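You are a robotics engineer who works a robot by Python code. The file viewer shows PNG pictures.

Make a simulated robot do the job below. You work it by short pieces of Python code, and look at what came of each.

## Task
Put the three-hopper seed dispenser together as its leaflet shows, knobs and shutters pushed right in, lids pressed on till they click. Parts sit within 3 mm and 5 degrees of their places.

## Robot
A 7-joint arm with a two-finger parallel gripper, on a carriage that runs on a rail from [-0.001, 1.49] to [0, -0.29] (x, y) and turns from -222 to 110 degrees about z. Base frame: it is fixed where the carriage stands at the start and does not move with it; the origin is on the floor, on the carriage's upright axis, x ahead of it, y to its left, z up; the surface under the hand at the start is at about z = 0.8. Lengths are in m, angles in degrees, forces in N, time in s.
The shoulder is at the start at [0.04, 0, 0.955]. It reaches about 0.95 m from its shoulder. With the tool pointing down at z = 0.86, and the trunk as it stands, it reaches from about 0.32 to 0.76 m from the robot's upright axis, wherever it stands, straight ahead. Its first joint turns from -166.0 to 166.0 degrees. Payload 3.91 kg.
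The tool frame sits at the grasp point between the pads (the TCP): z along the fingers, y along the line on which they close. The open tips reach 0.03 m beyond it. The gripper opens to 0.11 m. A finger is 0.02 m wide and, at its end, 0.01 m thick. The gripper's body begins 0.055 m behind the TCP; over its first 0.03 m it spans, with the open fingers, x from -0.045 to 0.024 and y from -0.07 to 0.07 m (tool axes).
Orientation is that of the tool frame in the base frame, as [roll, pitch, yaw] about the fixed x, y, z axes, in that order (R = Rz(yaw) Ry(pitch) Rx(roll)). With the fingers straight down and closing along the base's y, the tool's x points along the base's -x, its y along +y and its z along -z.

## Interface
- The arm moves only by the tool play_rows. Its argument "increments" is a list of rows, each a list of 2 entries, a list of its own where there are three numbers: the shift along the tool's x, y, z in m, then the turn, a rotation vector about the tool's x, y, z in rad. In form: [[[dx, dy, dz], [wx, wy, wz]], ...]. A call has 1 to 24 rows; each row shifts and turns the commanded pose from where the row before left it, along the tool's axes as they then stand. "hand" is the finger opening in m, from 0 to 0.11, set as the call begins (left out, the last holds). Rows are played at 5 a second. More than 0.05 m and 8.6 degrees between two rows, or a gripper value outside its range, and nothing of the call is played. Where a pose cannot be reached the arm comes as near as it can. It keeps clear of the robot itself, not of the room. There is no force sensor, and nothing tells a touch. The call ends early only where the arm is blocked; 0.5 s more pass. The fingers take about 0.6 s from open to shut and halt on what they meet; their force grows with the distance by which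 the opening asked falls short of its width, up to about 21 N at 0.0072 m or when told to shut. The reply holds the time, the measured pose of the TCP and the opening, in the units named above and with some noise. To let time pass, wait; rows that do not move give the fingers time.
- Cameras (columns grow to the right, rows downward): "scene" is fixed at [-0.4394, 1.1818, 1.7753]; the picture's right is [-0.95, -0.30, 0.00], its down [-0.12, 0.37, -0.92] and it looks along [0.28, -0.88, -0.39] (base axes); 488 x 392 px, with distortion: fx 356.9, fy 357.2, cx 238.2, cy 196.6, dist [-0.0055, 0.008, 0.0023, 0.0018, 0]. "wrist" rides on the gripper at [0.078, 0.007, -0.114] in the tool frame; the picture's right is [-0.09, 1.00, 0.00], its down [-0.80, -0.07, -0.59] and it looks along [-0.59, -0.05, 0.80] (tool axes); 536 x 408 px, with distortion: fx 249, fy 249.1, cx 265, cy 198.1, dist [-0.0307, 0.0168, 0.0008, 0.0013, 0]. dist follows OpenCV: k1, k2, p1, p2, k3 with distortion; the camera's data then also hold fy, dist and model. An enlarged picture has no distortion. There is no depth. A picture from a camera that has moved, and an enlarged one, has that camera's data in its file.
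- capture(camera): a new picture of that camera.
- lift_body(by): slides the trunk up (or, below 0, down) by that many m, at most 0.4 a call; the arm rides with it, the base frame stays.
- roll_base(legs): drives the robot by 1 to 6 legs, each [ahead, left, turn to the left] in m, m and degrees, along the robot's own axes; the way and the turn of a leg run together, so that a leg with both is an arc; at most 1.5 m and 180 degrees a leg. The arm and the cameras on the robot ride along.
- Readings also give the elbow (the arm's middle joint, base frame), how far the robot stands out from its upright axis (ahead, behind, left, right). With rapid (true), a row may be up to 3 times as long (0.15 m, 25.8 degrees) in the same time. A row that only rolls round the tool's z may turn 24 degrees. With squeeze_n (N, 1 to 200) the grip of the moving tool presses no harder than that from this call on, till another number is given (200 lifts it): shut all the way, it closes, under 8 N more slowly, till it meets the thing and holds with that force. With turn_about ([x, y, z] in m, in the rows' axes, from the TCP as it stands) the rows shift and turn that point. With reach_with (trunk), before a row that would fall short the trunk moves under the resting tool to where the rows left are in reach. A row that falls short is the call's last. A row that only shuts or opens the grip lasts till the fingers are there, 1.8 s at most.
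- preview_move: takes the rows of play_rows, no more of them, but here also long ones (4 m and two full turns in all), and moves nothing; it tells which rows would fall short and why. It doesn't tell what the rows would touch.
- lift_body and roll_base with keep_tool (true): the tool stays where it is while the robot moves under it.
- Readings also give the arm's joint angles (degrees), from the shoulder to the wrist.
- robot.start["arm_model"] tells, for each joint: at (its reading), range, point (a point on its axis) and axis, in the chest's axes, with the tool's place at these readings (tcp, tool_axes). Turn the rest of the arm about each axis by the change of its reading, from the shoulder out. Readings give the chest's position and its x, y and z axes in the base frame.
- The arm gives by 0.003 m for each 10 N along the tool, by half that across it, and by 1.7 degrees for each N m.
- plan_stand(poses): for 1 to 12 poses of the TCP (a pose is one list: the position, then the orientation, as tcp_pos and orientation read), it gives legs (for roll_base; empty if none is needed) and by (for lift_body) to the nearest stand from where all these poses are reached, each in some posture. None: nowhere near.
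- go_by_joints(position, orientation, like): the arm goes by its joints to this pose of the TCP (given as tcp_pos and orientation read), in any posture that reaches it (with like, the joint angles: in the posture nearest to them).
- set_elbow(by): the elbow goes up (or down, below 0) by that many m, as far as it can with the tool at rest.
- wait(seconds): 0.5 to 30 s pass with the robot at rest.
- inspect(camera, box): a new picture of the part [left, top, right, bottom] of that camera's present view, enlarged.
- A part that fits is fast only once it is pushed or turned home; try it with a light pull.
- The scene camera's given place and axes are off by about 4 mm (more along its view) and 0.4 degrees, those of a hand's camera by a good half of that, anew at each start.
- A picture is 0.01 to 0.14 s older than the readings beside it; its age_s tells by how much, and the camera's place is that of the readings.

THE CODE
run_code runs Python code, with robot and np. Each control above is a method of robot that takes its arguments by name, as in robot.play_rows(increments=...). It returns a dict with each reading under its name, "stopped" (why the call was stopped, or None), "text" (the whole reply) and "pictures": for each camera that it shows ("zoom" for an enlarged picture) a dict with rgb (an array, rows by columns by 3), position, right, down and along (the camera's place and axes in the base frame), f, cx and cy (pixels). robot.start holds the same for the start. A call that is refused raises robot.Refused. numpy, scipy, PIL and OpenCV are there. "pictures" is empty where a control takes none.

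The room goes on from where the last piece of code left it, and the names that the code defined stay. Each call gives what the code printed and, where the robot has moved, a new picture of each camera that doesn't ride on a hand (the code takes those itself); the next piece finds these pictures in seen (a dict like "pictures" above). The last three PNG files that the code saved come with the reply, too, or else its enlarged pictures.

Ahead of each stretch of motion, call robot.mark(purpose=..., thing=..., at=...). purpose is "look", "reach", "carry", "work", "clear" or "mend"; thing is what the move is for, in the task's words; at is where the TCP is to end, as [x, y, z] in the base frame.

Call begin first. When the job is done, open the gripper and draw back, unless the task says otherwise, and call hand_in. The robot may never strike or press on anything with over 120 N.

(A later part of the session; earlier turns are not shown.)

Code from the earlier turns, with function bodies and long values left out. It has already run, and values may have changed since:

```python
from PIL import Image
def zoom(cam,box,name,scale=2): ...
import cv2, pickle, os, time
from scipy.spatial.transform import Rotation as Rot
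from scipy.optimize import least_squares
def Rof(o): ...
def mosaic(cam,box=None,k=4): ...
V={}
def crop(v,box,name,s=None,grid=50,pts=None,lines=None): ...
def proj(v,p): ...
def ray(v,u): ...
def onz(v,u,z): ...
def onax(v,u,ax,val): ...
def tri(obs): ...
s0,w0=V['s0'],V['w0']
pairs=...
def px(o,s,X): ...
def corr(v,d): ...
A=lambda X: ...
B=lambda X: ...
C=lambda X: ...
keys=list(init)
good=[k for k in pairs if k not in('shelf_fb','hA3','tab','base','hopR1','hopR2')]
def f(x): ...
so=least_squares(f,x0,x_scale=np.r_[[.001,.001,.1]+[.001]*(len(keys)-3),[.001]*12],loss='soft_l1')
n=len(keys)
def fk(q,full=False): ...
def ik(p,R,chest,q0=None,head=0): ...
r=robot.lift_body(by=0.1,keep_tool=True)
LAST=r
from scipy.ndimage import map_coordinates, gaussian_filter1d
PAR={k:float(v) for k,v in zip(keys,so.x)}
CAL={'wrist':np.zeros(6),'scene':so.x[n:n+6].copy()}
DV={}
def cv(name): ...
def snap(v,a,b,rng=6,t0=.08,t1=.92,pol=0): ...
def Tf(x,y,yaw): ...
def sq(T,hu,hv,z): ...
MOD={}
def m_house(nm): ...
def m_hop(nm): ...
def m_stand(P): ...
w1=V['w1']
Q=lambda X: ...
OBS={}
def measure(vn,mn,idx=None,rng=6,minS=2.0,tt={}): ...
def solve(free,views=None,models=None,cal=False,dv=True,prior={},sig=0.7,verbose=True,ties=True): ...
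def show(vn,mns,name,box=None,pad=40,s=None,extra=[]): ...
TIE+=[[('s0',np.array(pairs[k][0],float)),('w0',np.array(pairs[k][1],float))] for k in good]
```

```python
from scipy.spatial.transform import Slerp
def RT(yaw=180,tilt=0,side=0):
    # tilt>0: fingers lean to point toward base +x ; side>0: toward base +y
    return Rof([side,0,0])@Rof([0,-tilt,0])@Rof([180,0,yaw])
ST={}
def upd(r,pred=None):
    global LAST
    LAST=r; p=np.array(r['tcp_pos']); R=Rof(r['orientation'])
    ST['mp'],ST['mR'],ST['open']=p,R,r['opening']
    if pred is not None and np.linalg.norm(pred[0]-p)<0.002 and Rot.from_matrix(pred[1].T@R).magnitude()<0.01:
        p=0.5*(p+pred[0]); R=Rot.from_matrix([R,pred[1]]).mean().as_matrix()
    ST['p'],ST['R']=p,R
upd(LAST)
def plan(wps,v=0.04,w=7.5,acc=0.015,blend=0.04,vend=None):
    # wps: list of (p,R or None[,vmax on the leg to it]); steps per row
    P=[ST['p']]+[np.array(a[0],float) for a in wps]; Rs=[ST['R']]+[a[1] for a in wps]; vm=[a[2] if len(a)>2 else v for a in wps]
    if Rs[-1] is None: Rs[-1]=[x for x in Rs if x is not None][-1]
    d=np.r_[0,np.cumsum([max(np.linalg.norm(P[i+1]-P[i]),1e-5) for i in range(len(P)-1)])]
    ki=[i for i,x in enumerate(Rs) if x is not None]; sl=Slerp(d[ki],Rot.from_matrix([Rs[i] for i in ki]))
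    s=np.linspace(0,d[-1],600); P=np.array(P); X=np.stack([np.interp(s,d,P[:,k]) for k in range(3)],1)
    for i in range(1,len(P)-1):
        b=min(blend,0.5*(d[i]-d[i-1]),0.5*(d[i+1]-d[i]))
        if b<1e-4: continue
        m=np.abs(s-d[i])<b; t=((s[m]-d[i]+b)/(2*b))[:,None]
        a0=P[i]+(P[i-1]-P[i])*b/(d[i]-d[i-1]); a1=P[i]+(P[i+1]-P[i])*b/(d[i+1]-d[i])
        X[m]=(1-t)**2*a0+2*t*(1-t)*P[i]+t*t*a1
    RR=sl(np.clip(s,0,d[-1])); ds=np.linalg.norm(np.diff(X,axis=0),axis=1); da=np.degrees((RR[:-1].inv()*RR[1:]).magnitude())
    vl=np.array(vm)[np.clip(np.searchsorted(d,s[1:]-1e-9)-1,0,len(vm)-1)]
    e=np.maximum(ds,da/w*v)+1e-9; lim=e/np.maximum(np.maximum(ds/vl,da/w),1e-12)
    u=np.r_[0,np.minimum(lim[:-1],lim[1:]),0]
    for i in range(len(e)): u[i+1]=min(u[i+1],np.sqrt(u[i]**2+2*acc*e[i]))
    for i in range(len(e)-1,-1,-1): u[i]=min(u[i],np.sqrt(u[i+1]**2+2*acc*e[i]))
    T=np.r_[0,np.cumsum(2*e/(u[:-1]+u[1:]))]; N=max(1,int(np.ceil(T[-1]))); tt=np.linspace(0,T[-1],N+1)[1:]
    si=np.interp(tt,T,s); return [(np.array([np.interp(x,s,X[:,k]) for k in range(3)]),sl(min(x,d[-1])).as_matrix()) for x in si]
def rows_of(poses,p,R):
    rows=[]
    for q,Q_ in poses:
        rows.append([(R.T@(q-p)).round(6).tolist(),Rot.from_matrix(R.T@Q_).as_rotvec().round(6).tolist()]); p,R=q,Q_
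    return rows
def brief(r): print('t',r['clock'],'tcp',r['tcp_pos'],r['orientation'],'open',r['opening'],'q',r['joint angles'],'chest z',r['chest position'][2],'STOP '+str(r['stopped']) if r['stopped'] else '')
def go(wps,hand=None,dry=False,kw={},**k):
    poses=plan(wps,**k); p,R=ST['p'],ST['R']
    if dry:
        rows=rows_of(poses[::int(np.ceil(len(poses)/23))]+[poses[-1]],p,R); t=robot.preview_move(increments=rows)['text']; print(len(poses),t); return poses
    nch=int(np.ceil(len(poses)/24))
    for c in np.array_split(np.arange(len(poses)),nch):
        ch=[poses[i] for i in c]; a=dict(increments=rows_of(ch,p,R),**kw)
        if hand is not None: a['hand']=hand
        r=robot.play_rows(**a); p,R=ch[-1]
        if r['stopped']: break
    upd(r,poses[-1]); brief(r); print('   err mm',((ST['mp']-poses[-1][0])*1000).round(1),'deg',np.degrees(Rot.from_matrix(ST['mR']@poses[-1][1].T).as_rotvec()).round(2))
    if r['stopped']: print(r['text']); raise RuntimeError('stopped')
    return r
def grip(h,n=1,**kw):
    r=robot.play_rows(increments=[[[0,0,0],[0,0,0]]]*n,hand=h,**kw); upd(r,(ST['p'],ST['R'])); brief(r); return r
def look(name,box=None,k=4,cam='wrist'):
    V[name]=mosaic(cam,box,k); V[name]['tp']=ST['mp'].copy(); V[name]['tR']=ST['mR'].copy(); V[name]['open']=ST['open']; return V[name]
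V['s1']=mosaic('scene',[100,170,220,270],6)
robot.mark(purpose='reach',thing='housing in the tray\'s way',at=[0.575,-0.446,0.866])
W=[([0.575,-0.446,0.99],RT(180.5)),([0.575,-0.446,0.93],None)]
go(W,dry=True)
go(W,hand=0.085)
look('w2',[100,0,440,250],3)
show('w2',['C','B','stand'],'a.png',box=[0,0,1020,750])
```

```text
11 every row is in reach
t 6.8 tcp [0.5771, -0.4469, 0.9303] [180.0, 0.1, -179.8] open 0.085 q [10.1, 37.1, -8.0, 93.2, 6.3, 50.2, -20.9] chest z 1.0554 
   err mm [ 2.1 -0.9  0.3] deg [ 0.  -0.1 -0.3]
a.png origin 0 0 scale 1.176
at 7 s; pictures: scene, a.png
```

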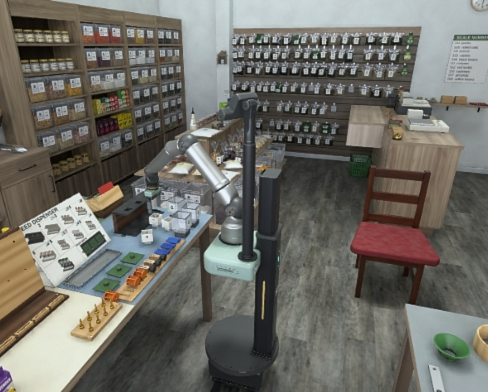

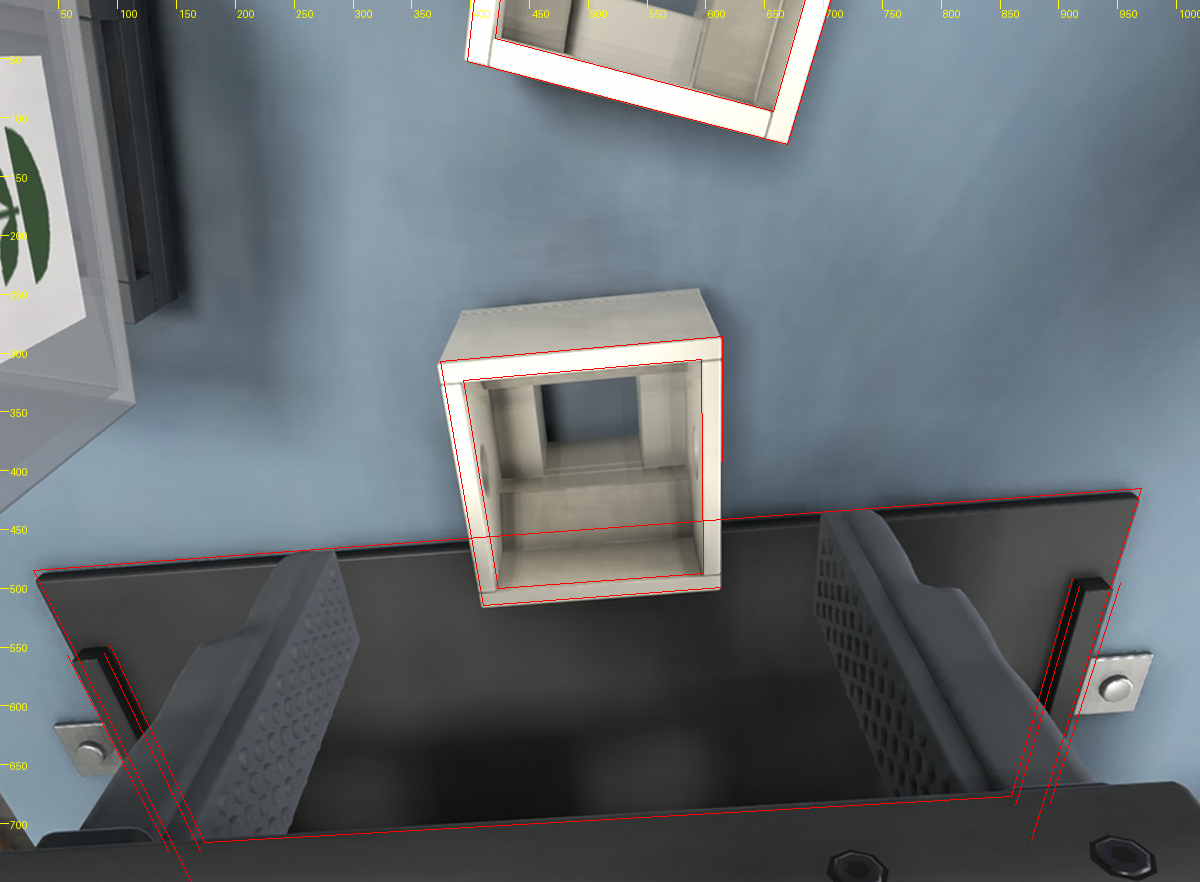

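```python
look('w2b',[100,125,185,235],6); look('w2c',[355,125,440,235],6)
im=[np.array(Image.fromarray(V[k]['rgb']).resize((612,792),Image.BICUBIC)) for k in('w2b','w2c')]
Image.fromarray((255*(np.hstack(im)/255)**0.6).astype(np.uint8)).save('a.png')
print(V['w2b']['rgb'].shape)
V['s2']=mosaic('scene',[105,150,185,250],6)
crop(V['s2'],[0,0,480,600],'b.png',1.7,50)
```

```text
(660, 510, 3)
at 7 s; pictures: a.png, b.png
```

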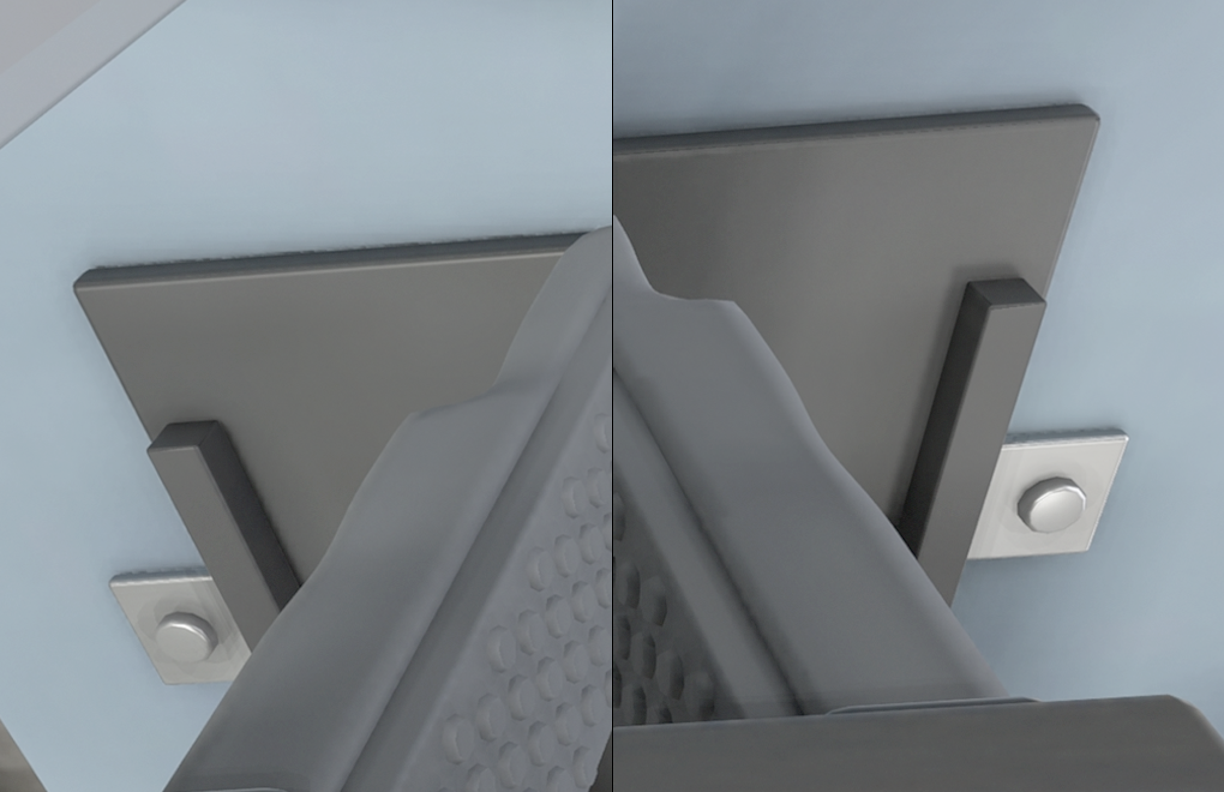

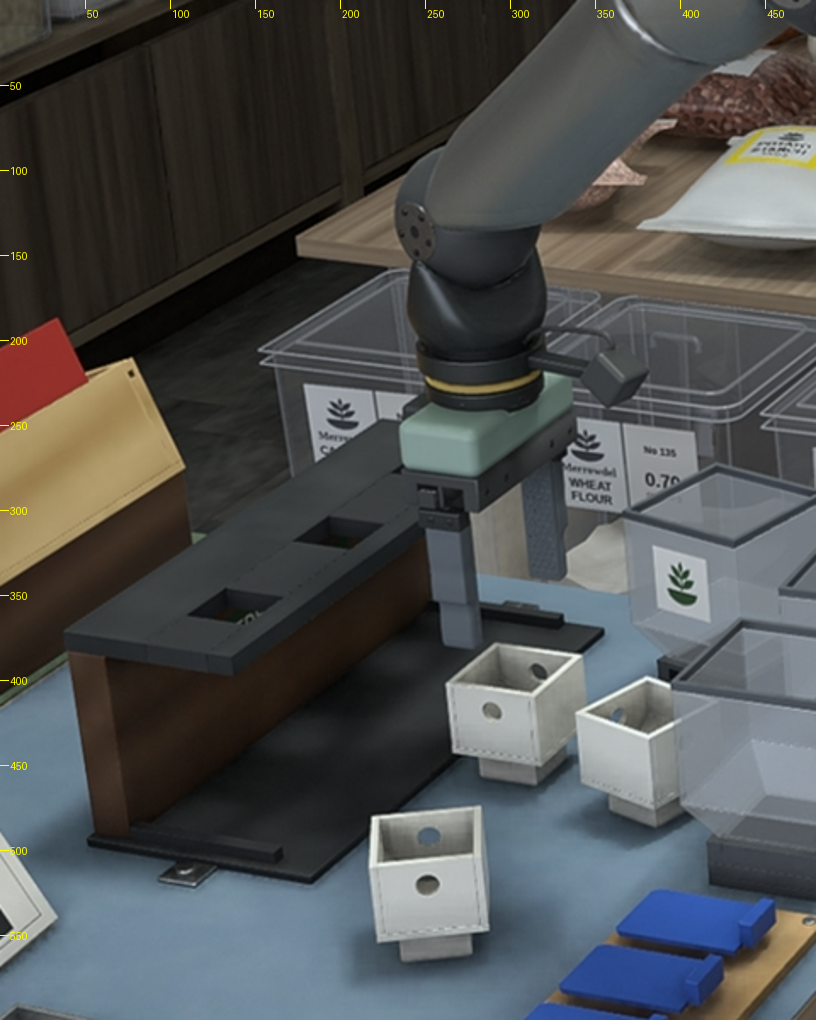

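```python
POBS=[]  # (view, model, fn(P)->xyz, u)
ALIAS={}  # views that share one arm pose
def cv(name):
    v=V[name]; return corr(v,CAL[v['cam']]+DV.get(ALIAS.get(name,name),np.zeros(6)))
def solve(free,views=None,models=None,cal=False,dv=True,prior={},sig=0.7,verbose=True,ties=True):
    okv=lambda a: views is None or a in views
    ob={k:o for k,o in OBS.items() if okv(k[0]) and (models is None or k[1] in models) and o}
    po=[o for o in POBS if okv(o[0]) and (models is None or o[1] in models)]
    ti=[[(a,u) for a,u in t if okv(a)] for t in TIE] if ties else []; ti=[t for t in ti if len(t)>1]
    vs=sorted({k[0] for k in ob}|{a for t in ti for a,u in t}|{o[0] for o in po})
    al=lambda a:ALIAS.get(a,a)
    dvs=sorted({al(a) for a in vs if V[a]['cam']=='wrist'}) if dv else []
    x0=np.r_[[PAR[k] for k in free],np.r_[CAL['wrist'],CAL['scene']] if cal else [],*[DV.get(a,np.zeros(6)) for a in dvs]]
    isang=lambda k:k.endswith('a') or k=='yaw' or k.endswith('_r')
    sc=np.r_[[.2 if isang(k) else .001 for k in free],[.001]*(len(x0)-len(free))]
    P0=dict(PAR)
    def un(x):
        P=dict(P0); P.update(zip(free,x)); j=len(free); C=dict(CAL); D=dict(DV)
        if cal: C={'wrist':x[j:j+6],'scene':x[j+6:j+12]}; j+=12
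        for a in dvs: D[a]=x[j:j+6]; j+=6
        return P,C,D
    pre={k:([e[0] for e in o],np.array([e[1] for e in o]),np.array([e[2] for e in o]),np.array([e[3] for e in o])) for k,o in ob.items()}
    def res(x,rep=False):
        P,C,D=un(x); vv={a:corr(V[a],C[V[a]['cam']]+D.get(al(a),np.zeros(6))) for a in vs}
        M={m:np.array(MOD[m](P)) for m in {k[1] for k in ob}}; r=[]; rp={}
        for (a,m),(ii,pa,pb,w) in pre.items():
            U=proj(vv[a],M[m][ii]); d=U[:,1]-U[:,0]; nn=np.c_[-d[:,1],d[:,0]]/np.linalg.norm(d,axis=1)[:,None]
            e=np.c_[((pa-U[:,0])*nn).sum(1),((pb-U[:,0])*nn).sum(1)]
            if rep: rp[(a,m)]=dict(zip(ii,e.round(1).tolist()))
            r.append((e*w[:,None]/sig).ravel())
        for j,(a,m,fn,u) in enumerate(po):
            e=proj(vv[a],fn(P))-u; r.append(e/1.0)
            if rep: rp.setdefault((a,m+'.pt'),{})[j]=e.round(1).tolist()
        for t in ti:
            p,_=tri([(vv[a],u) for a,u in t]); r+=[(proj(vv[a],p)-u)/1.0 for a,u in t]
        r=np.concatenate(r); r=np.sign(r)*np.sqrt(2*np.log1p(r*r/2))
        pr=[(P[k]-prior.get(k,(P0[k],0))[0])/(prior[k][1] if k in prior else (10 if isang(k) else .02)) for k in free]
        if cal: pr+=list(C['wrist']/[.002,.002,.003,.004,.004,.004])+list(C['scene']/[.004,.004,.008,.006,.006,.006])
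        for a in dvs: pr+=list(D[a]/[.0005,.0005,.0005,.001,.001,.001])
        if rep: return rp
        return np.r_[r,pr]
    s=least_squares(res,x0,x_scale=sc,max_nfev=60)
    P,C,D=un(s.x); PAR.update({k:float(P[k]) for k in free}); CAL.update(C); DV.update(D)
    sd=np.sqrt(np.diag(np.linalg.pinv(s.jac.T@s.jac))); rp=res(s.x,True)
    if verbose:
        print(' '.join(f'{k}={PAR[k]:.4f}({sd[i]:.4f})' if not isang(k) else f'{k}={PAR[k]:.2f}({sd[i]:.2f})' for i,k in enumerate(free)))
        if cal: print('CAL',CAL,sd[len(free):len(free)+6])
        if verbose>0.5: print('; '.join(f"{k[0]}/{k[1]} n{len(e)} {np.median(np.abs(list(e.values()))):.1f} {[i for i,x in e.items() if max(map(abs,x))>2] or ''}" for k,e in rp.items()))
    return rp
def sp(e):
    c=compile(e,'e','eval'); return lambda P:Tf(P['x0'],P['y0'],P['yaw'])(*eval(c,{},P))
ALIAS.update(w2b='w2',w2c='w2')
for X,e in [((150,450),'rf,-ro,rz'),((198,446),'rf,-ri,rz'),((217,421),'rf,-ri,zb'),((169,424),'rf,-ro,zb'),((74,289),'bf,-bL,zb'),((89,269),'bf,-bL,zt')]:
    POBS.append(('w2b','stand',sp(e),np.array(px((0,0),1.2,X))))
for X,e in [((1046,302),'rf,ro,rz'),((990,307),'rf,ri,rz'),((967,282),'rf,ri,zb'),((1023,278),'rf,ro,zb'),((1101,121),'bf,bL,zb'),((1086,103),'bf,bL,zt')]:
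    POBS.append(('w2c','stand',sp(e),np.array(px((0,0),1.2,(X[0]-612,X[1])))))
for vn in ('w0','w1'): OBS[(vn,'stand')]=[o for o in OBS[(vn,'stand')] if o[0] not in (16,19,20,21,22,23,24,25,27)]
PAR.update(zt=.80,zb=.804,rz=.812,ro=.16)
measure('w2','C',rng=4); measure('w2','B',[1,2,5,6],rng=4)
FREE=[m+c for m in ['A','B','C','H1','H2','H3'] for c in 'xya']+'hz hu hv ht ht2 Hz Hh Ht x0 y0 yaw zs zb zt rf h p uf L bf bL ri ro rz wf ts'.split()
solve(FREE,cal=True,verbose=False)
measure('w0','stand',[8,9,10,11,7,12,15,18,22,26,27],rng=2.5,tt={12:(.03,.5),26:(.03,.5),27:(.02,.25),18:(.7,.98)})
measure('w1','stand',[0,1,3,4,5,7,12,13,17,25,26,27],rng=2.5,tt={12:(.2,.98),27:(.55,.98),26:(.2,.98),13:(.05,.45),17:(.02,.3),25:(.15,.95)})
rp=solve(FREE,cal=True); print(DV)
```

```text
Ax=0.5192(0.0022) Ay=-0.2579(0.0019) Aa=120.03(0.17) Bx=0.4804(0.0022) By=-0.4268(0.0019) Ba=-16.72(0.14) Cx=0.5746(0.0022) Cy=-0.4466(0.0020) Ca=90.47(0.14) H1x=0.3806(0.0022) H1y=-0.3922(0.0019) H1a=1.08(0.13) H2x=0.3802(0.0022) H2y=-0.5186(0.0020) H2a=3.71(0.14) H3x=0.5058(0.0023) H3y=-0.5754(0.0020) H3a=-103.25(0.19) hz=0.8640(0.0024) hu=0.0280(0.0001) hv=0.0280(0.0001) ht=0.0040(0.0001) ht2=0.0040(0.0001) Hz=0.9198(0.0023) Hh=0.0423(0.0001) Ht=0.0027(0.0001) x0=0.6859(0.0023) y0=-0.4555(0.0020) yaw=0.16(0.10) zs=0.9296(0.0024) zb=0.8055(0.0025) zt=0.7997(0.0025) rf=-0.0444(0.0004) h=0.0186(0.0001) p=0.1044(0.0003) uf=-0.0340(0.0003) L=0.1601(0.0004) bf=-0.0693(0.0004) bL=0.1649(0.0005) ri=0.1525(0.0005) ro=0.1606(0.0005) rz=0.8128(0.0025) wf=0.0467(0.0007) ts=0.0116(0.0004)
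CAL {'wrist': array([-0.0003, -0.0002,  0.0006, -0.0003, -0.0016, -0.0049]), 'scene': array([-0.0006, -0.0007, -0.0059, -0.0011,  0.0014, -0.0035])} [0.0019 0.0018 0.0025 0.0014 0.0012 0.0015]
w0/A n8 0.1 ; w1/A n8 0.1 ; s0/A n8 0.3 ; w0/B n8 0.2 ; w1/B n8 0.1 [1]; s0/B n8 0.4 [1]; w0/C n8 0.1 ; w1/C n8 0.2 ; s0/C n8 0.2 [7]; w1/H1 n8 0.4 ; w1/H2 n8 0.3 ; w1/H3 n6 0.5 ; w0/H1 n4 0.6 [5]; s0/H1 n4 0.3 ; s0/H3 n4 1.1 ; w0/stand n11 0.2 ; w1/stand n12 0.1 ; s0/stand n15 0.0 ; w2/C n8 0.2 ; w2/B n4 0.2 ; w2b/stand.pt n6 0.4 [0]; w2c/stand.pt n6 0.3 [11]
{'w0': array([-0.0004,  0.0002,  0.0002, -0.0001,  0.0001, -0.0011]), 'w1': array([ 0.0001, -0.    , -0.0005, -0.    , -0.0001,  0.0002]), 'w2': array([ 0.0002, -0.0002,  0.0003,  0.0001, -0.0001,  0.0005])}
at 7 s; pictures: none, as the robot has not moved
```

```python
go([([PAR['Cx'],PAR['Cy'],0.869],RT(180.4))],v=0.03)
grip(0.0)
look('w3',[150,40,390,250],3)
show('w3',['C'],'a.png',box=[0,0,720,630],s=1.4)
```

```text
t 8.4 tcp [0.5735, -0.4462, 0.8702] [-179.9, 0.1, -179.3] open 0.085 q [10.8, 42.1, -7.0, 95.4, 6.9, 42.9, -22.0] chest z 1.0554 
   err mm [-1.1  0.4  1.2] deg [-0.1 -0.1  0.3]
t 9.2 tcp [0.5732, -0.4457, 0.8709] [-179.9, 0.1, -179.3] open 0.0037 q [10.7, 42.0, -7.0, 95.5, 6.9, 42.8, -21.9] chest z 1.0554 
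a.png origin 0 0 scale 1.4
at 9 s; pictures: scene, a.png
```

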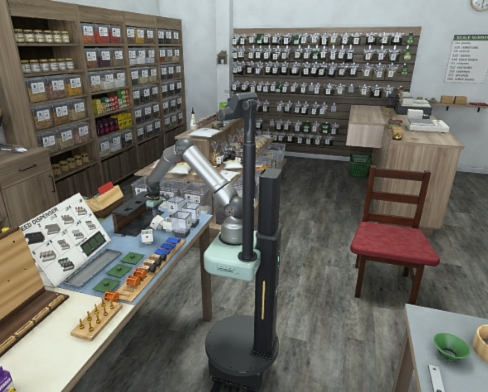

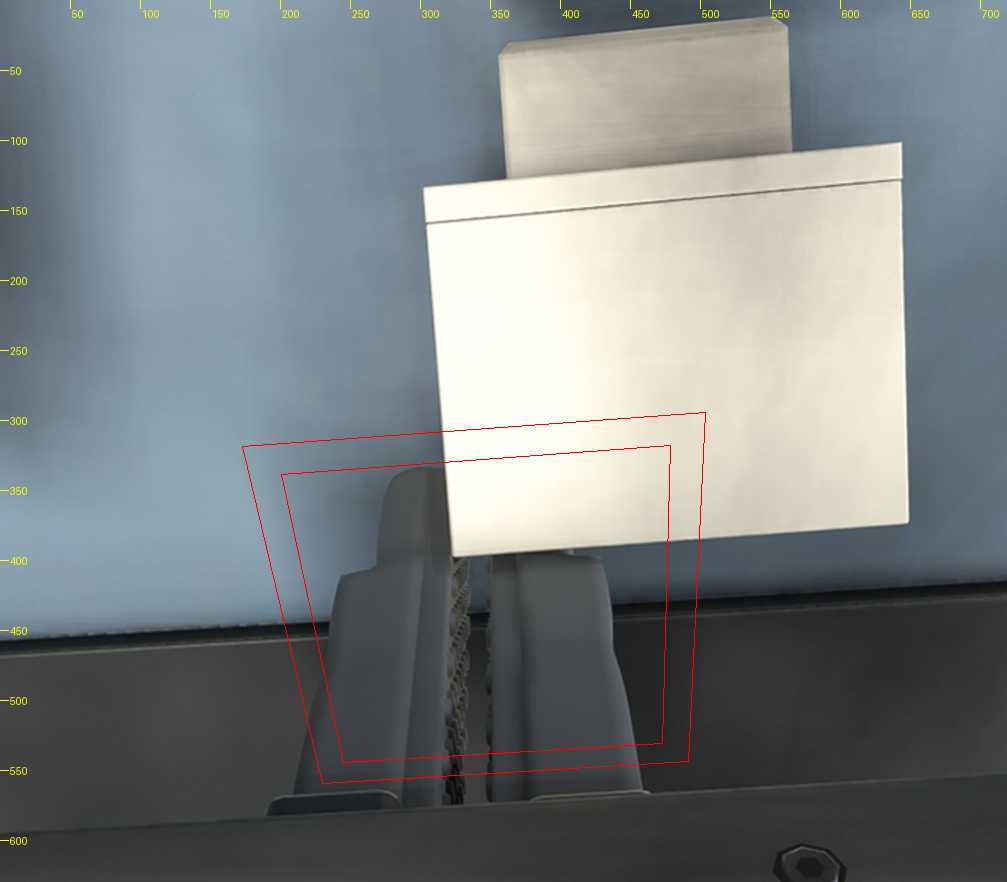

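```python
print(LAST['text'])
z=zoom('scene',[135,195,190,240],'a.png',2.4)
r=robot.capture(camera='wrist'); Image.fromarray(r['pictures']['wrist']['rgb']).resize((1072,816),Image.LANCZOS).save('b.png')
```

```text
clock: 9.2
tcp_pos: [0.5732, -0.4457, 0.8709]
orientation: [-179.9, 0.1, -179.3]
opening: 0.0037
joint angles: [10.7, 42.0, -7.0, 95.5, 6.9, 42.8, -21.9]
elbow: [0.3182, -0.3524, 1.3149]
joints allow a turn about the tool's z of: [230.0, -200.0]
trunk travel left (down, up): [-0.5, 0.09]
robot x, y, heading: [-0.0015, -0.2931, -0.0]
stands out: [0.63, 0.209, 1.994, 0.209]
chest position: [0.0006, -0.293, 1.0554]
chest axes: [[1.0, -0.0031, 0.0], [0.0031, 1.0, 0.0], [0.0, 0.0, 1.0]]
at 9 s; pictures: a.png, b.png
```

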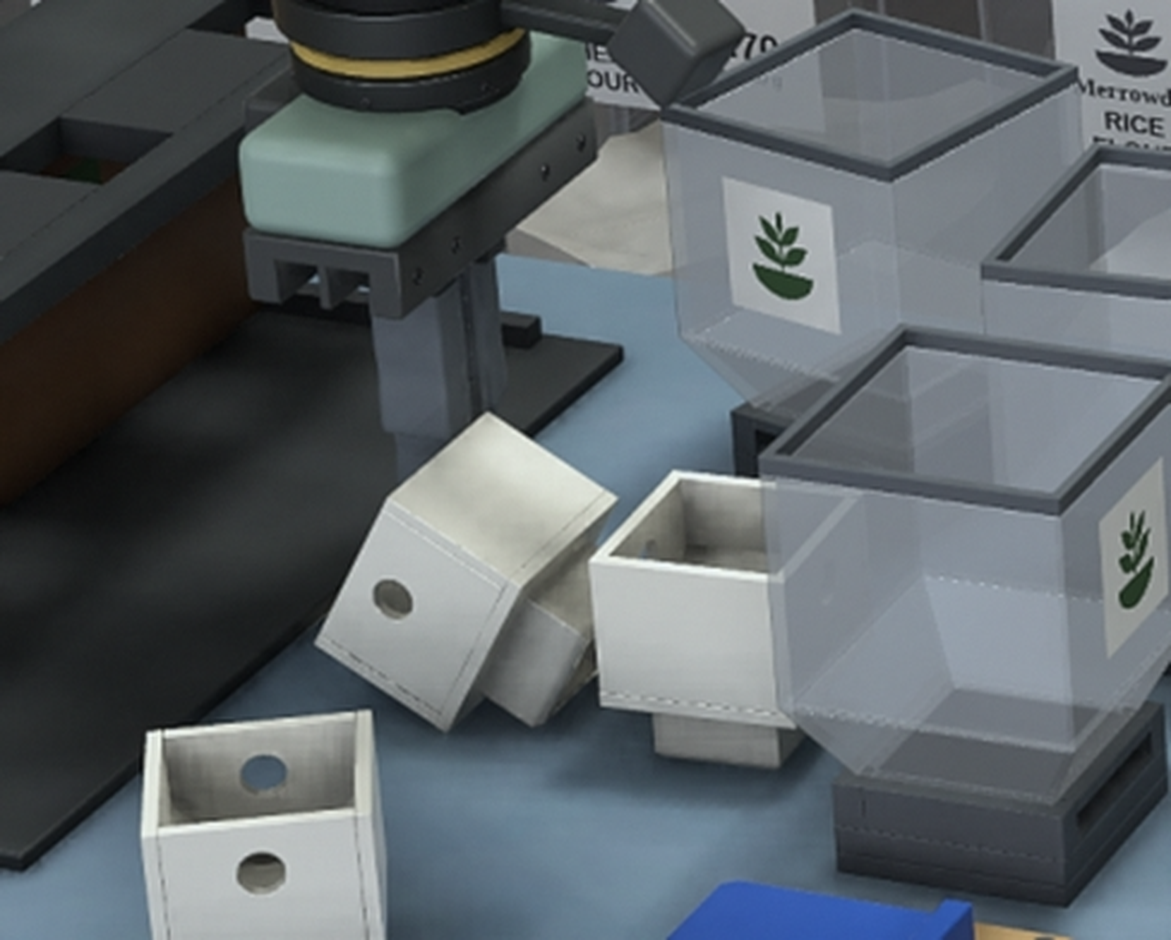

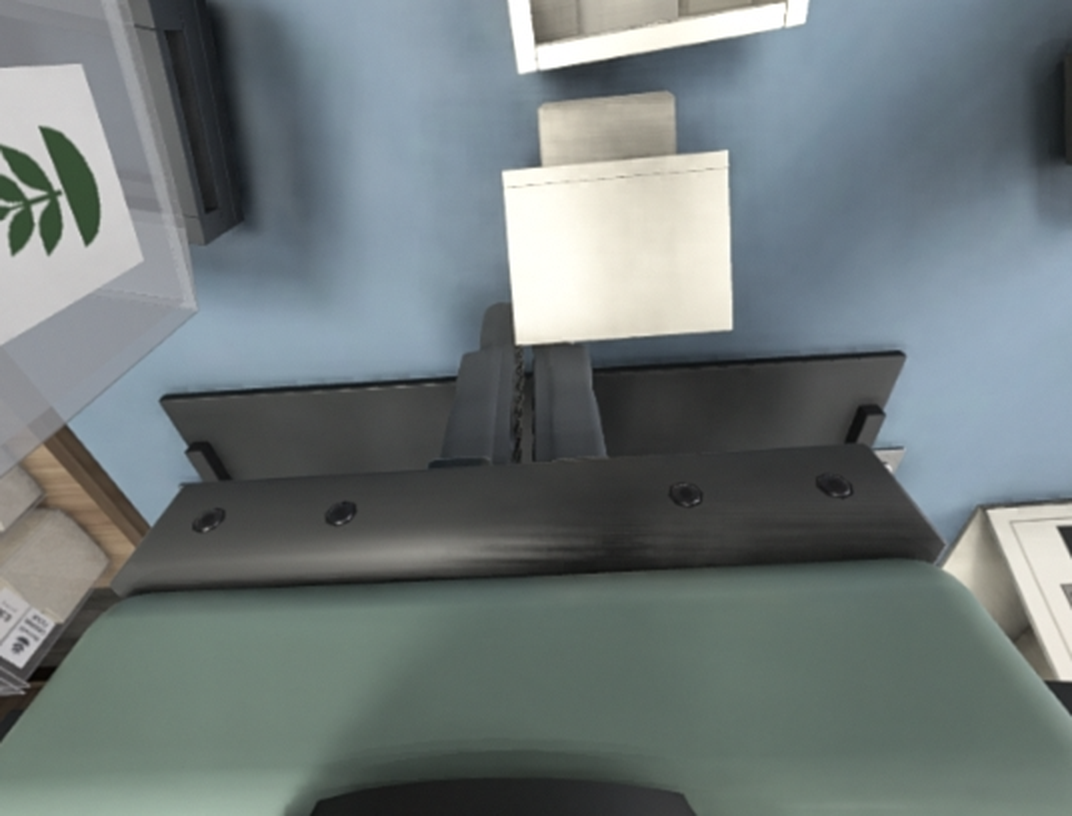

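```python
def asview(z,cam): return dict(rgb=z['rgb'],P=np.array(z['position']),R=np.array([z['right'],z['down'],z['along']]).T,f=z['f'],cx=z['cx'],cy=z['cy'],cam=cam)
V['s3']=asview(z,'scene')
def T6(P,nm):
    R=Rof([P[nm+'x_r'],P[nm+'y_r'],P[nm+'z_r']]); t=np.array([P[nm+'x'],P[nm+'y'],P[nm+'z']]); return lambda u,v,w:R@np.array([u,v,w])+t
def p6(nm,e):
    c=compile(e,'e','eval'); return lambda P:T6(P,nm)(*eval(c,{},P))
PAR.update(Gx=.575,Gy=-.42,Gz=.84,Gx_r=0,Gy_r=55,Gz_r=0,hb=.052,hs=.0175,hsl=.011,hh=.015)
for X,e in [((454,556),'-hu,-hu,0'),((909,522),'-hu,hu,0'),((423,188),'-hu,-hu,-hb'),((902,142),'-hu,hu,-hb'),((499,55),'-hs,-hs,-hb-hsl'),((787,27),'-hs,hs,-hb-hsl')]:
    POBS.append(('w3','G',p6('G',e),np.array(px((0,0),1.4,X))))
for X,e in [((487,411),'-hu,-hu,0'),((389,498),'-hu,hu,0'),((315,642),'hu,hu,0'),((446,732),'hu,hu,-hb'),((513,580),'-hu,hu,-hb'),((618,497),'-hu,-hu,-hb'),((392,598),'0,hu,-hh')]:
    POBS.append(('s3','G',p6('G',e),np.array(px((0,0),2.4,X))))
print(solve('Gx Gy Gz Gx_r Gy_r Gz_r hb hs hsl hh'.split(),models=['G'],ties=False))
RG=Rof([PAR['Gx_r'],PAR['Gy_r'],PAR['Gz_r']]); pG=np.array([PAR['Gx'],PAR['Gy'],PAR['Gz']])
print('tcp in housing',RG.T@(ST['mp']-pG),'tool axes',RG.T@ST['mR'])
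for a in (-.01,.01): print('tip',RG.T@(ST['mp']+ST['mR']@[a,0,.03]-pG))
T=T6(PAR,'G'); print('low corners',T(.028,.028,-PAR['hb']),T(.028,-.028,-PAR['hb']),T(.0175,.0175,-.064),T(-.0175,.0175,-.064))
v=cv('s3'); print([onz(v,px((0,0),2.4,X),.864) for X in [(589,558),(679,471),(770,577)]])
```

```text
Gx=0.5742(0.0004) Gy=-0.4222(0.0005) Gz=0.8455(0.0004) Gx_r=-0.06(0.89) Gy_r=61.01(0.47) Gz_r=0.74(0.98) hb=0.0438(0.0002) hs=0.0179(0.0001) hsl=0.0181(0.0002) hh=0.0135(0.0007)
w3/G.pt n6 0.2 ; s3/G.pt n7 0.2 [10]
{('w3', 'G.pt'): {0: [-1.4, 0.1], 1: [0.9, -0.1], 2: [0.0, -0.2], 3: [-0.1, 0.5], 4: [0.1, 0.4], 5: [-0.0, -0.3]}, ('s3', 'G.pt'): {6: [0.4, -0.2], 7: [-0.7, -0.3], 8: [-0.1, 0.9], 9: [0.3, 0.1], 10: [3.4, 2.6], 11: [0.2, 0.1], 12: [-0.1, 0.2]}}
tcp in housing [-0.0229 -0.0235  0.0112] tool axes [[-0.4831  0.0018  0.8756]
 [ 0.0016  1.     -0.0012]
 [-0.8756  0.0008 -0.4831]]
tip [ 0.0082 -0.0235  0.0054]
tip [-0.0014 -0.0235 -0.0121]
low corners [ 0.5491 -0.3946  0.7997] [ 0.5499 -0.4506  0.7998] [ 0.5265 -0.4054  0.7991] [ 0.5095 -0.4056  0.8297]
[array([ 0.4971, -0.3893,  0.864 ]), array([ 0.499 , -0.4437,  0.864 ]), array([ 0.4458, -0.3942,  0.864 ])]
at 9 s; pictures: none, as the robot has not moved
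```

```python
def boxpts(lo,hi,d=0.006):
    g=[np.linspace(a,b,max(2,int(np.ceil(abs(b-a)/d))+1)) for a,b in zip(lo,hi)]
    X=np.stack(np.meshgrid(*g,indexing='ij'),-1); m=np.zeros(X.shape[:3],bool); m[[0,-1]]=True; m[:,[0,-1]]=True; m[:,:,[0,-1]]=True
    return X[m]
_al=np.array([-.59,-.05,.80]);_ri=np.array([-.09,1,0]);_dn=np.array([-.8,-.07,-.59])
_c=boxpts([-.016,-.016,-.03],[.016,.016,.002]); CAMP=np.array([.078,.007,-.114])+_c@np.array([_ri,_dn,_al])
_a=np.linspace(0,2*np.pi,24,endpoint=False); FL=np.array([[.042*np.cos(a),.042*np.sin(a),z] for a in _a for z in np.arange(-.25,-.10,.01)])
def gpts(o):
    F=np.vstack([boxpts([-.01,o/2,.005],[.01,o/2+.01,.03],.004),boxpts([-.011,o/2,-.055],[.011,o/2+.018,.005])]); 
    return dict(fing=np.vstack([F,F*[1,-1,1]]),body=np.vstack([boxpts([-.024,-.068,-.108],[.024,.068,-.055]),boxpts([-.045,-.03,-.11],[-.024,.03,-.06])]),cam=np.vstack([CAMP,boxpts([.04,-.01,-.135],[.08,.02,-.12])]),wrist=FL)
OB={}
def obox(nm,c,half,R=np.eye(3)): OB[nm]=(np.array(c,float),np.array(half,float),R)
def obz(nm,x,y,z0,z1,hx,hy,a=0): obox(nm,[x,y,(z0+z1)/2],[hx,hy,(z1-z0)/2],Rof([0,0,a]))
def set_stand():
    T=Tf(PAR['x0'],PAR['y0'],PAR['yaw']); P=PAR
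    def b(nm,u0,u1,v0,v1,z0,z1): c=T((u0+u1)/2,(v0+v1)/2,0); obz(nm,c[0],c[1],z0,z1,(u1-u0)/2,(v1-v0)/2,P['yaw'])
    b('base',P['bf'],.07,-P['bL'],P['bL'],.8,P['zb']); b('wall',P['wf'],.07,-.16,.16,.8,P['zs']); b('shelf',P['uf'],.07,-.16,.16,P['zs']-.012,P['zs'])
    b('rail+',P['rf'],.05,P['ri'],P['ro'],.8,P['rz']); b('rail-',P['rf'],.05,-P['ro'],-P['ri'],.8,P['rz'])
set_stand(); obz('table',.6,0,.7,.8,.3,1.2)
PAR.update(Bx=.4712,By=-.4175,Ba=2.5)
for m in 'AB': obz(m,PAR[m+'x'],PAR[m+'y'],.8,.864,.028,.028,PAR[m+'a'])
for m in('H1','H2','H3'): obz(m,PAR[m+'x'],PAR[m+'y'],.8,.92,.0425,.0425,PAR[m+'a'])
obz('shutters',.382,-.24,.8,.832,.045,.08); obz('knobs',.38,-.07,.8,.852,.05,.08); obz('rotors',.38,.075,.8,.855,.03,.06); obz('rotor3',.405,.205,.8,.855,.03,.03)
obz('pegs',.39,.35,.8,.875,.035,.11); obz('lids',.50,.02,.8,.83,.052,.16); obz('tray',.63,.034,.8,.815,.046,.15,-1.6)
sv=cv('s0'); wv=cv('w0')
lf0=tri([(cv('w0'),(845,818)),(sv,(424,420))]); print(lf0)
lf1=onax(sv,(231,135),1,lf0[0][1]); lf2=onz(sv,(89,702),lf0[0][2]); print(lf1,lf2)
e1=lf2-lf0[0]; e2=lf1-lf0[0]; L1,L2=np.linalg.norm(e1),np.linalg.norm(e2); e1/=L1; e2-=e1*(e1@e2); e2/=np.linalg.norm(e2)
obox('leaflet',lf0[0]+e1*L1/2+e2*L2/2,[L1/2,L2/2,.004],np.array([e1,e2,np.cross(e1,e2)]).T)
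def sdf(X,o):
    q=np.abs((X-o[0])@o[2])-o[1]; return np.linalg.norm(np.maximum(q,0),axis=1)+np.minimum(q.max(1),0)
def clear(poses,o,held=None,skip=(),thr=0.02):
    G=gpts(o); 
    if held is not None: G['held']=held
    pp=[(ST['p'],ST['R'])]+list(poses); ps=[]
    for (a,Ra),(b,Rb) in zip(pp[:-1],pp[1:]):
        sl=Slerp([0,1],Rot.from_matrix([Ra,Rb]))
        for t in (.34,.67,1): ps.append((a+(b-a)*t,sl(t).as_matrix()))
    out={}
    for j,(p,R) in enumerate(ps):
        for g,X in G.items():
            Y=X@R.T+p
            for nm,ob in OB.items():
                if nm in skip: continue
                d=sdf(Y,ob).min()
                if d<thr and d<out.get((g,nm),(9,))[0]: out[(g,nm)]=(d,j//3)
    print('clear(%d rows):'%len(poses),', '.join(f'{g}-{n} {d*1000:.0f}@{j}' for (g,n),(d,j) in sorted(out.items(),key=lambda a:a[1][0])))
HP=np.vstack([boxpts([-.028,-.028,-.044],[.028,.028,0]),boxpts([-.018,-.018,-.064],[.018,.018,-.044])])
Rrel=ST['mR'].T@RG; prel=ST['mR'].T@(pG-ST['mp']); held=HP@Rrel.T+prel
Rf=Rof([0,0,-90])@Rrel.T; pf=np.array([.612,-.19,.864])-Rf@prel; print(pf,Rot.from_matrix(Rf).as_euler('xyz',degrees=True))
W=[(ST['p']+[0.003,0,.03],ST['R'],.02),([.578,-.44,.96],ST['R']),([.58,-.28,.98],None),(pf+[0,0,.075],Rf)]
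po=go(W,dry=True,v=.03); clear(po,.004,held)
print(ik(pf,Rf,np.array([0,-.293,1.055]),np.array(LAST['joint angles'])))
# finger tip check
v=cv('w2'); 
for X in [(335,551),(360,640)]:
    d=v['tR'].T@ray(v,px((0,0),1.176,X)); c=v['tR'].T@(v['P']-v['tp']); print(c+d*(-.0425-c[1])/d[1])
for X in [(822,511),(814,610)]:
    d=v['tR'].T@ray(v,px((0,0),1.176,X)); c=v['tR'].T@(v['P']-v['tp']); print(c+d*(.0425-c[1])/d[1])
```

```text
(array([ 0.7192, -0.2121,  0.8039]), [0.1, 0.1])
[ 0.8753 -0.2121  1.0618] [0.7013 0.2089 0.8039]
[ 0.5885 -0.1671  0.8752] [179.9009  61.1125  89.8076]
20 every row is in reach
clear(20 rows): held-table 0@0, held-B 10@0, held-shelf 14@12
(array([-36.9,  61.7, -13.2,  75. , -40.3,  81.9, 137.5]), 0.0)
[ 0.013  -0.0425  0.0218]
[-0.0051 -0.0425  0.022 ]
[0.0078 0.0425 0.034 ]
[-0.0128  0.0425  0.0338]
at 9 s; pictures: scene
```

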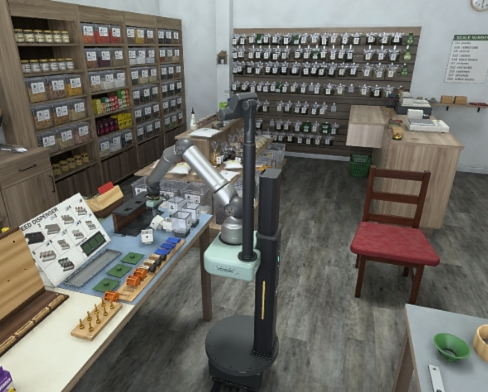

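```python
robot.mark(purpose='mend',thing='tilted housing: lift it, right it and set it down out of the tray\'s way',at=pf.round(4).tolist())
go([(ST['p']+[0.003,0,.03],ST['R'],.02),([.578,-.44,.96],ST['R'])],v=.03)
look('w4',[150,40,390,250],3)
Image.fromarray(np.hstack([V['w3']['rgb'],V['w4']['rgb']])).resize((1152,504)).save('a.png')
```

```text
t 10.8 tcp [0.5777, -0.4394, 0.958] [-179.8, 0.1, -179.3] open 0.0036 q [9.4, 34.4, -7.8, 92.4, 5.5, 53.4, -20.0] chest z 1.0554 
   err mm [-0.3  0.6 -2. ] deg [-0.12 -0.03  0.07]
at 11 s; pictures: scene, a.png
```

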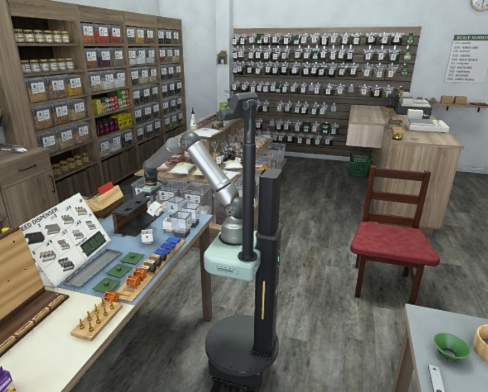

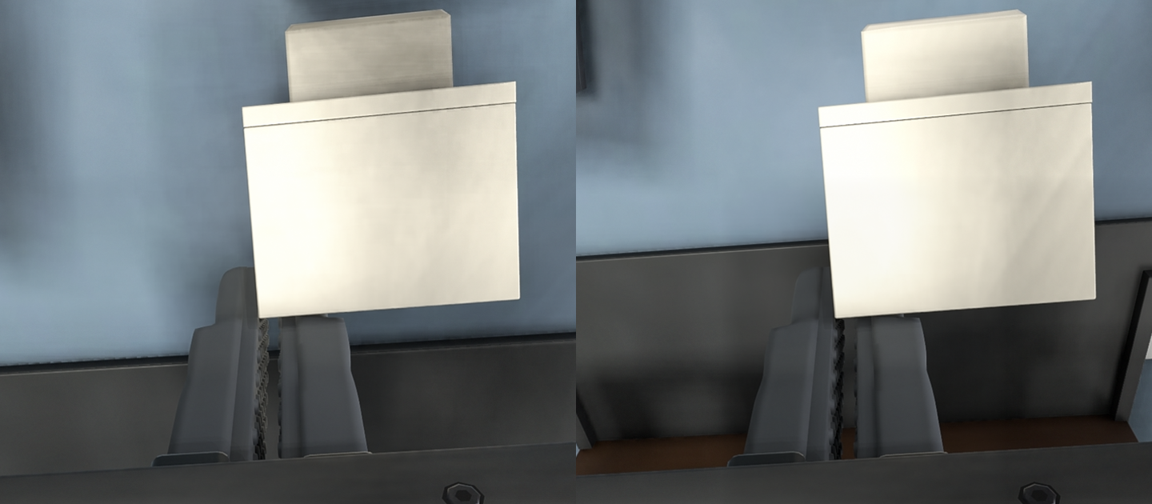

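```python
W=[([.575,-.28,.985],None),(pf+[0,0,.07],Rf),(pf+[0,0,.02],Rf,.02)]
po=plan(W,v=.03); clear(po,.004,held)
go(W,v=.03)
look('w5',[0,0,536,250],3)
V['s5']=mosaic('scene',[85,195,165,285],6)
show('w5',['stand','A','H3','H1'],'a.png',box=[0,0,1608,750])
crop(V['s5'],[0,0,480,540],'b.png',1.8)
```

```text
clear(19 rows): held-shelf 19@8
t 15.0 tcp [0.5895, -0.1673, 0.897] [-180.0, 61.1, 90.0] open 0.0036 q [-57.4, 71.3, -51.8, 75.7, -7.0, 73.5, 114.8] chest z 1.0554 
   err mm [ 1.  -0.2  1.8] deg [0.01 0.05 0.11]
a.png origin 0 0 scale 0.746
at 15 s; pictures: scene, a.png, b.png
```

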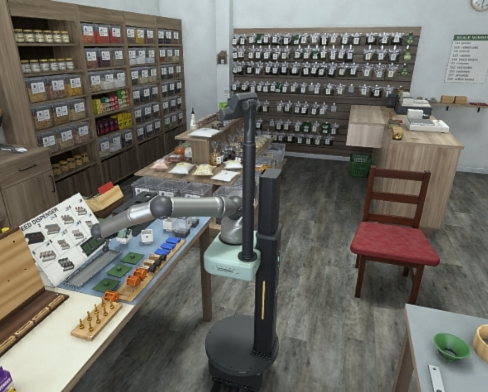

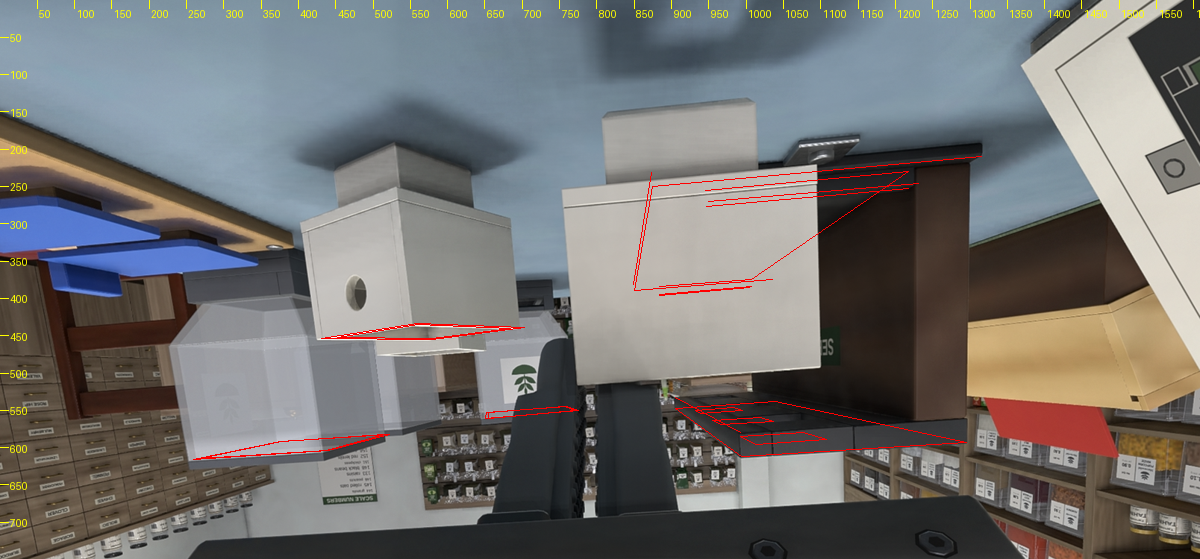

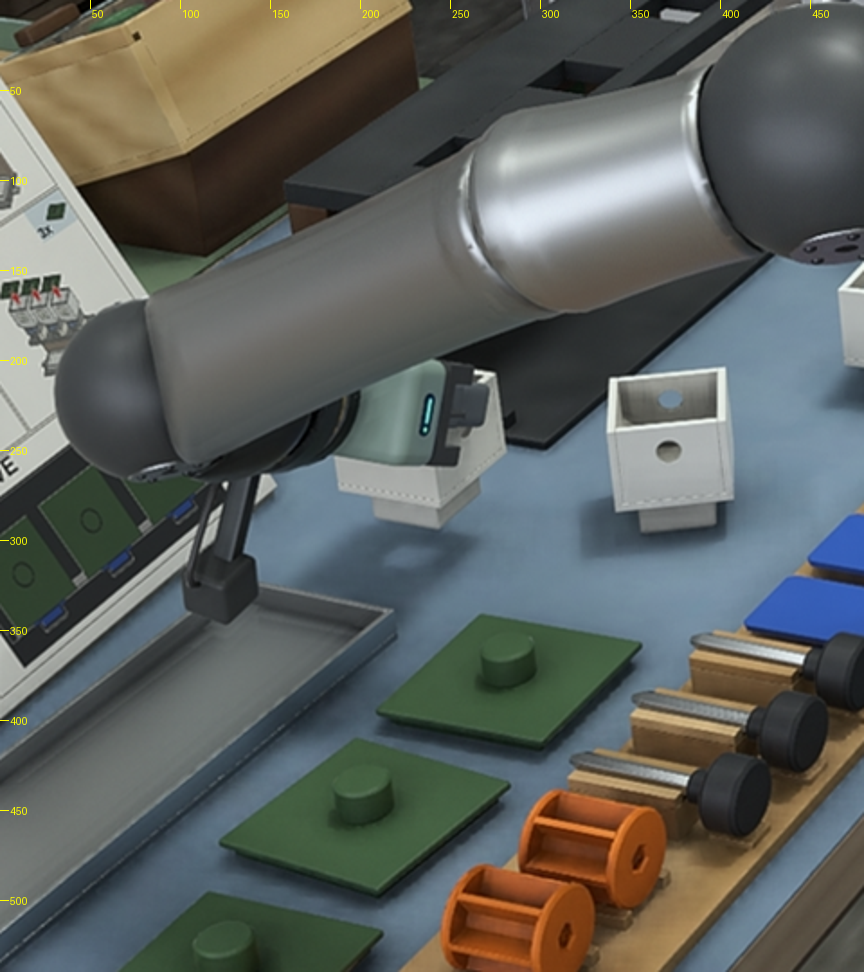

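```python
PAR['hb']=.044
def m_house2(nm):
    def g(P):
        T=Tf(P[nm+'x'],P[nm+'y'],P[nm+'a']); z=P[nm+'z'] if nm+'z' in P else P['hz']; h=P['hu']
        return [(T(a*h,b*h,z),T(a*h,b*h,z-P['hb'])) for a,b in((-1,-1),(-1,1),(1,1),(1,-1))]+sq(T,h,h,z-P['hb'])
    return g
MOD['Av']=m_house2('A')
def m_end(P):
    T=Tf(P['x0'],P['y0'],P['yaw']); L=P['L']
    return [(T(P['ub'],L,P['zb']),T(P['ub'],L,P['zs'])),(T(P['wf'],L,P['zb']),T(P['wf'],L,P['zs']-P['ts'])),(T(P['uf'],L,P['zs']-P['ts']),T(P['ub'],L,P['zs']-P['ts'])),(T(P['uf'],L,P['zs']),T(P['ub'],L,P['zs']))]
MOD['end']=m_end
crop(V['w5'],[380,170,720,500],'a.png',3)
crop(V['w5'],[880,160,1340,640],'b.png',2.1)
```

```text
at 15 s; pictures: a.png, b.png
```

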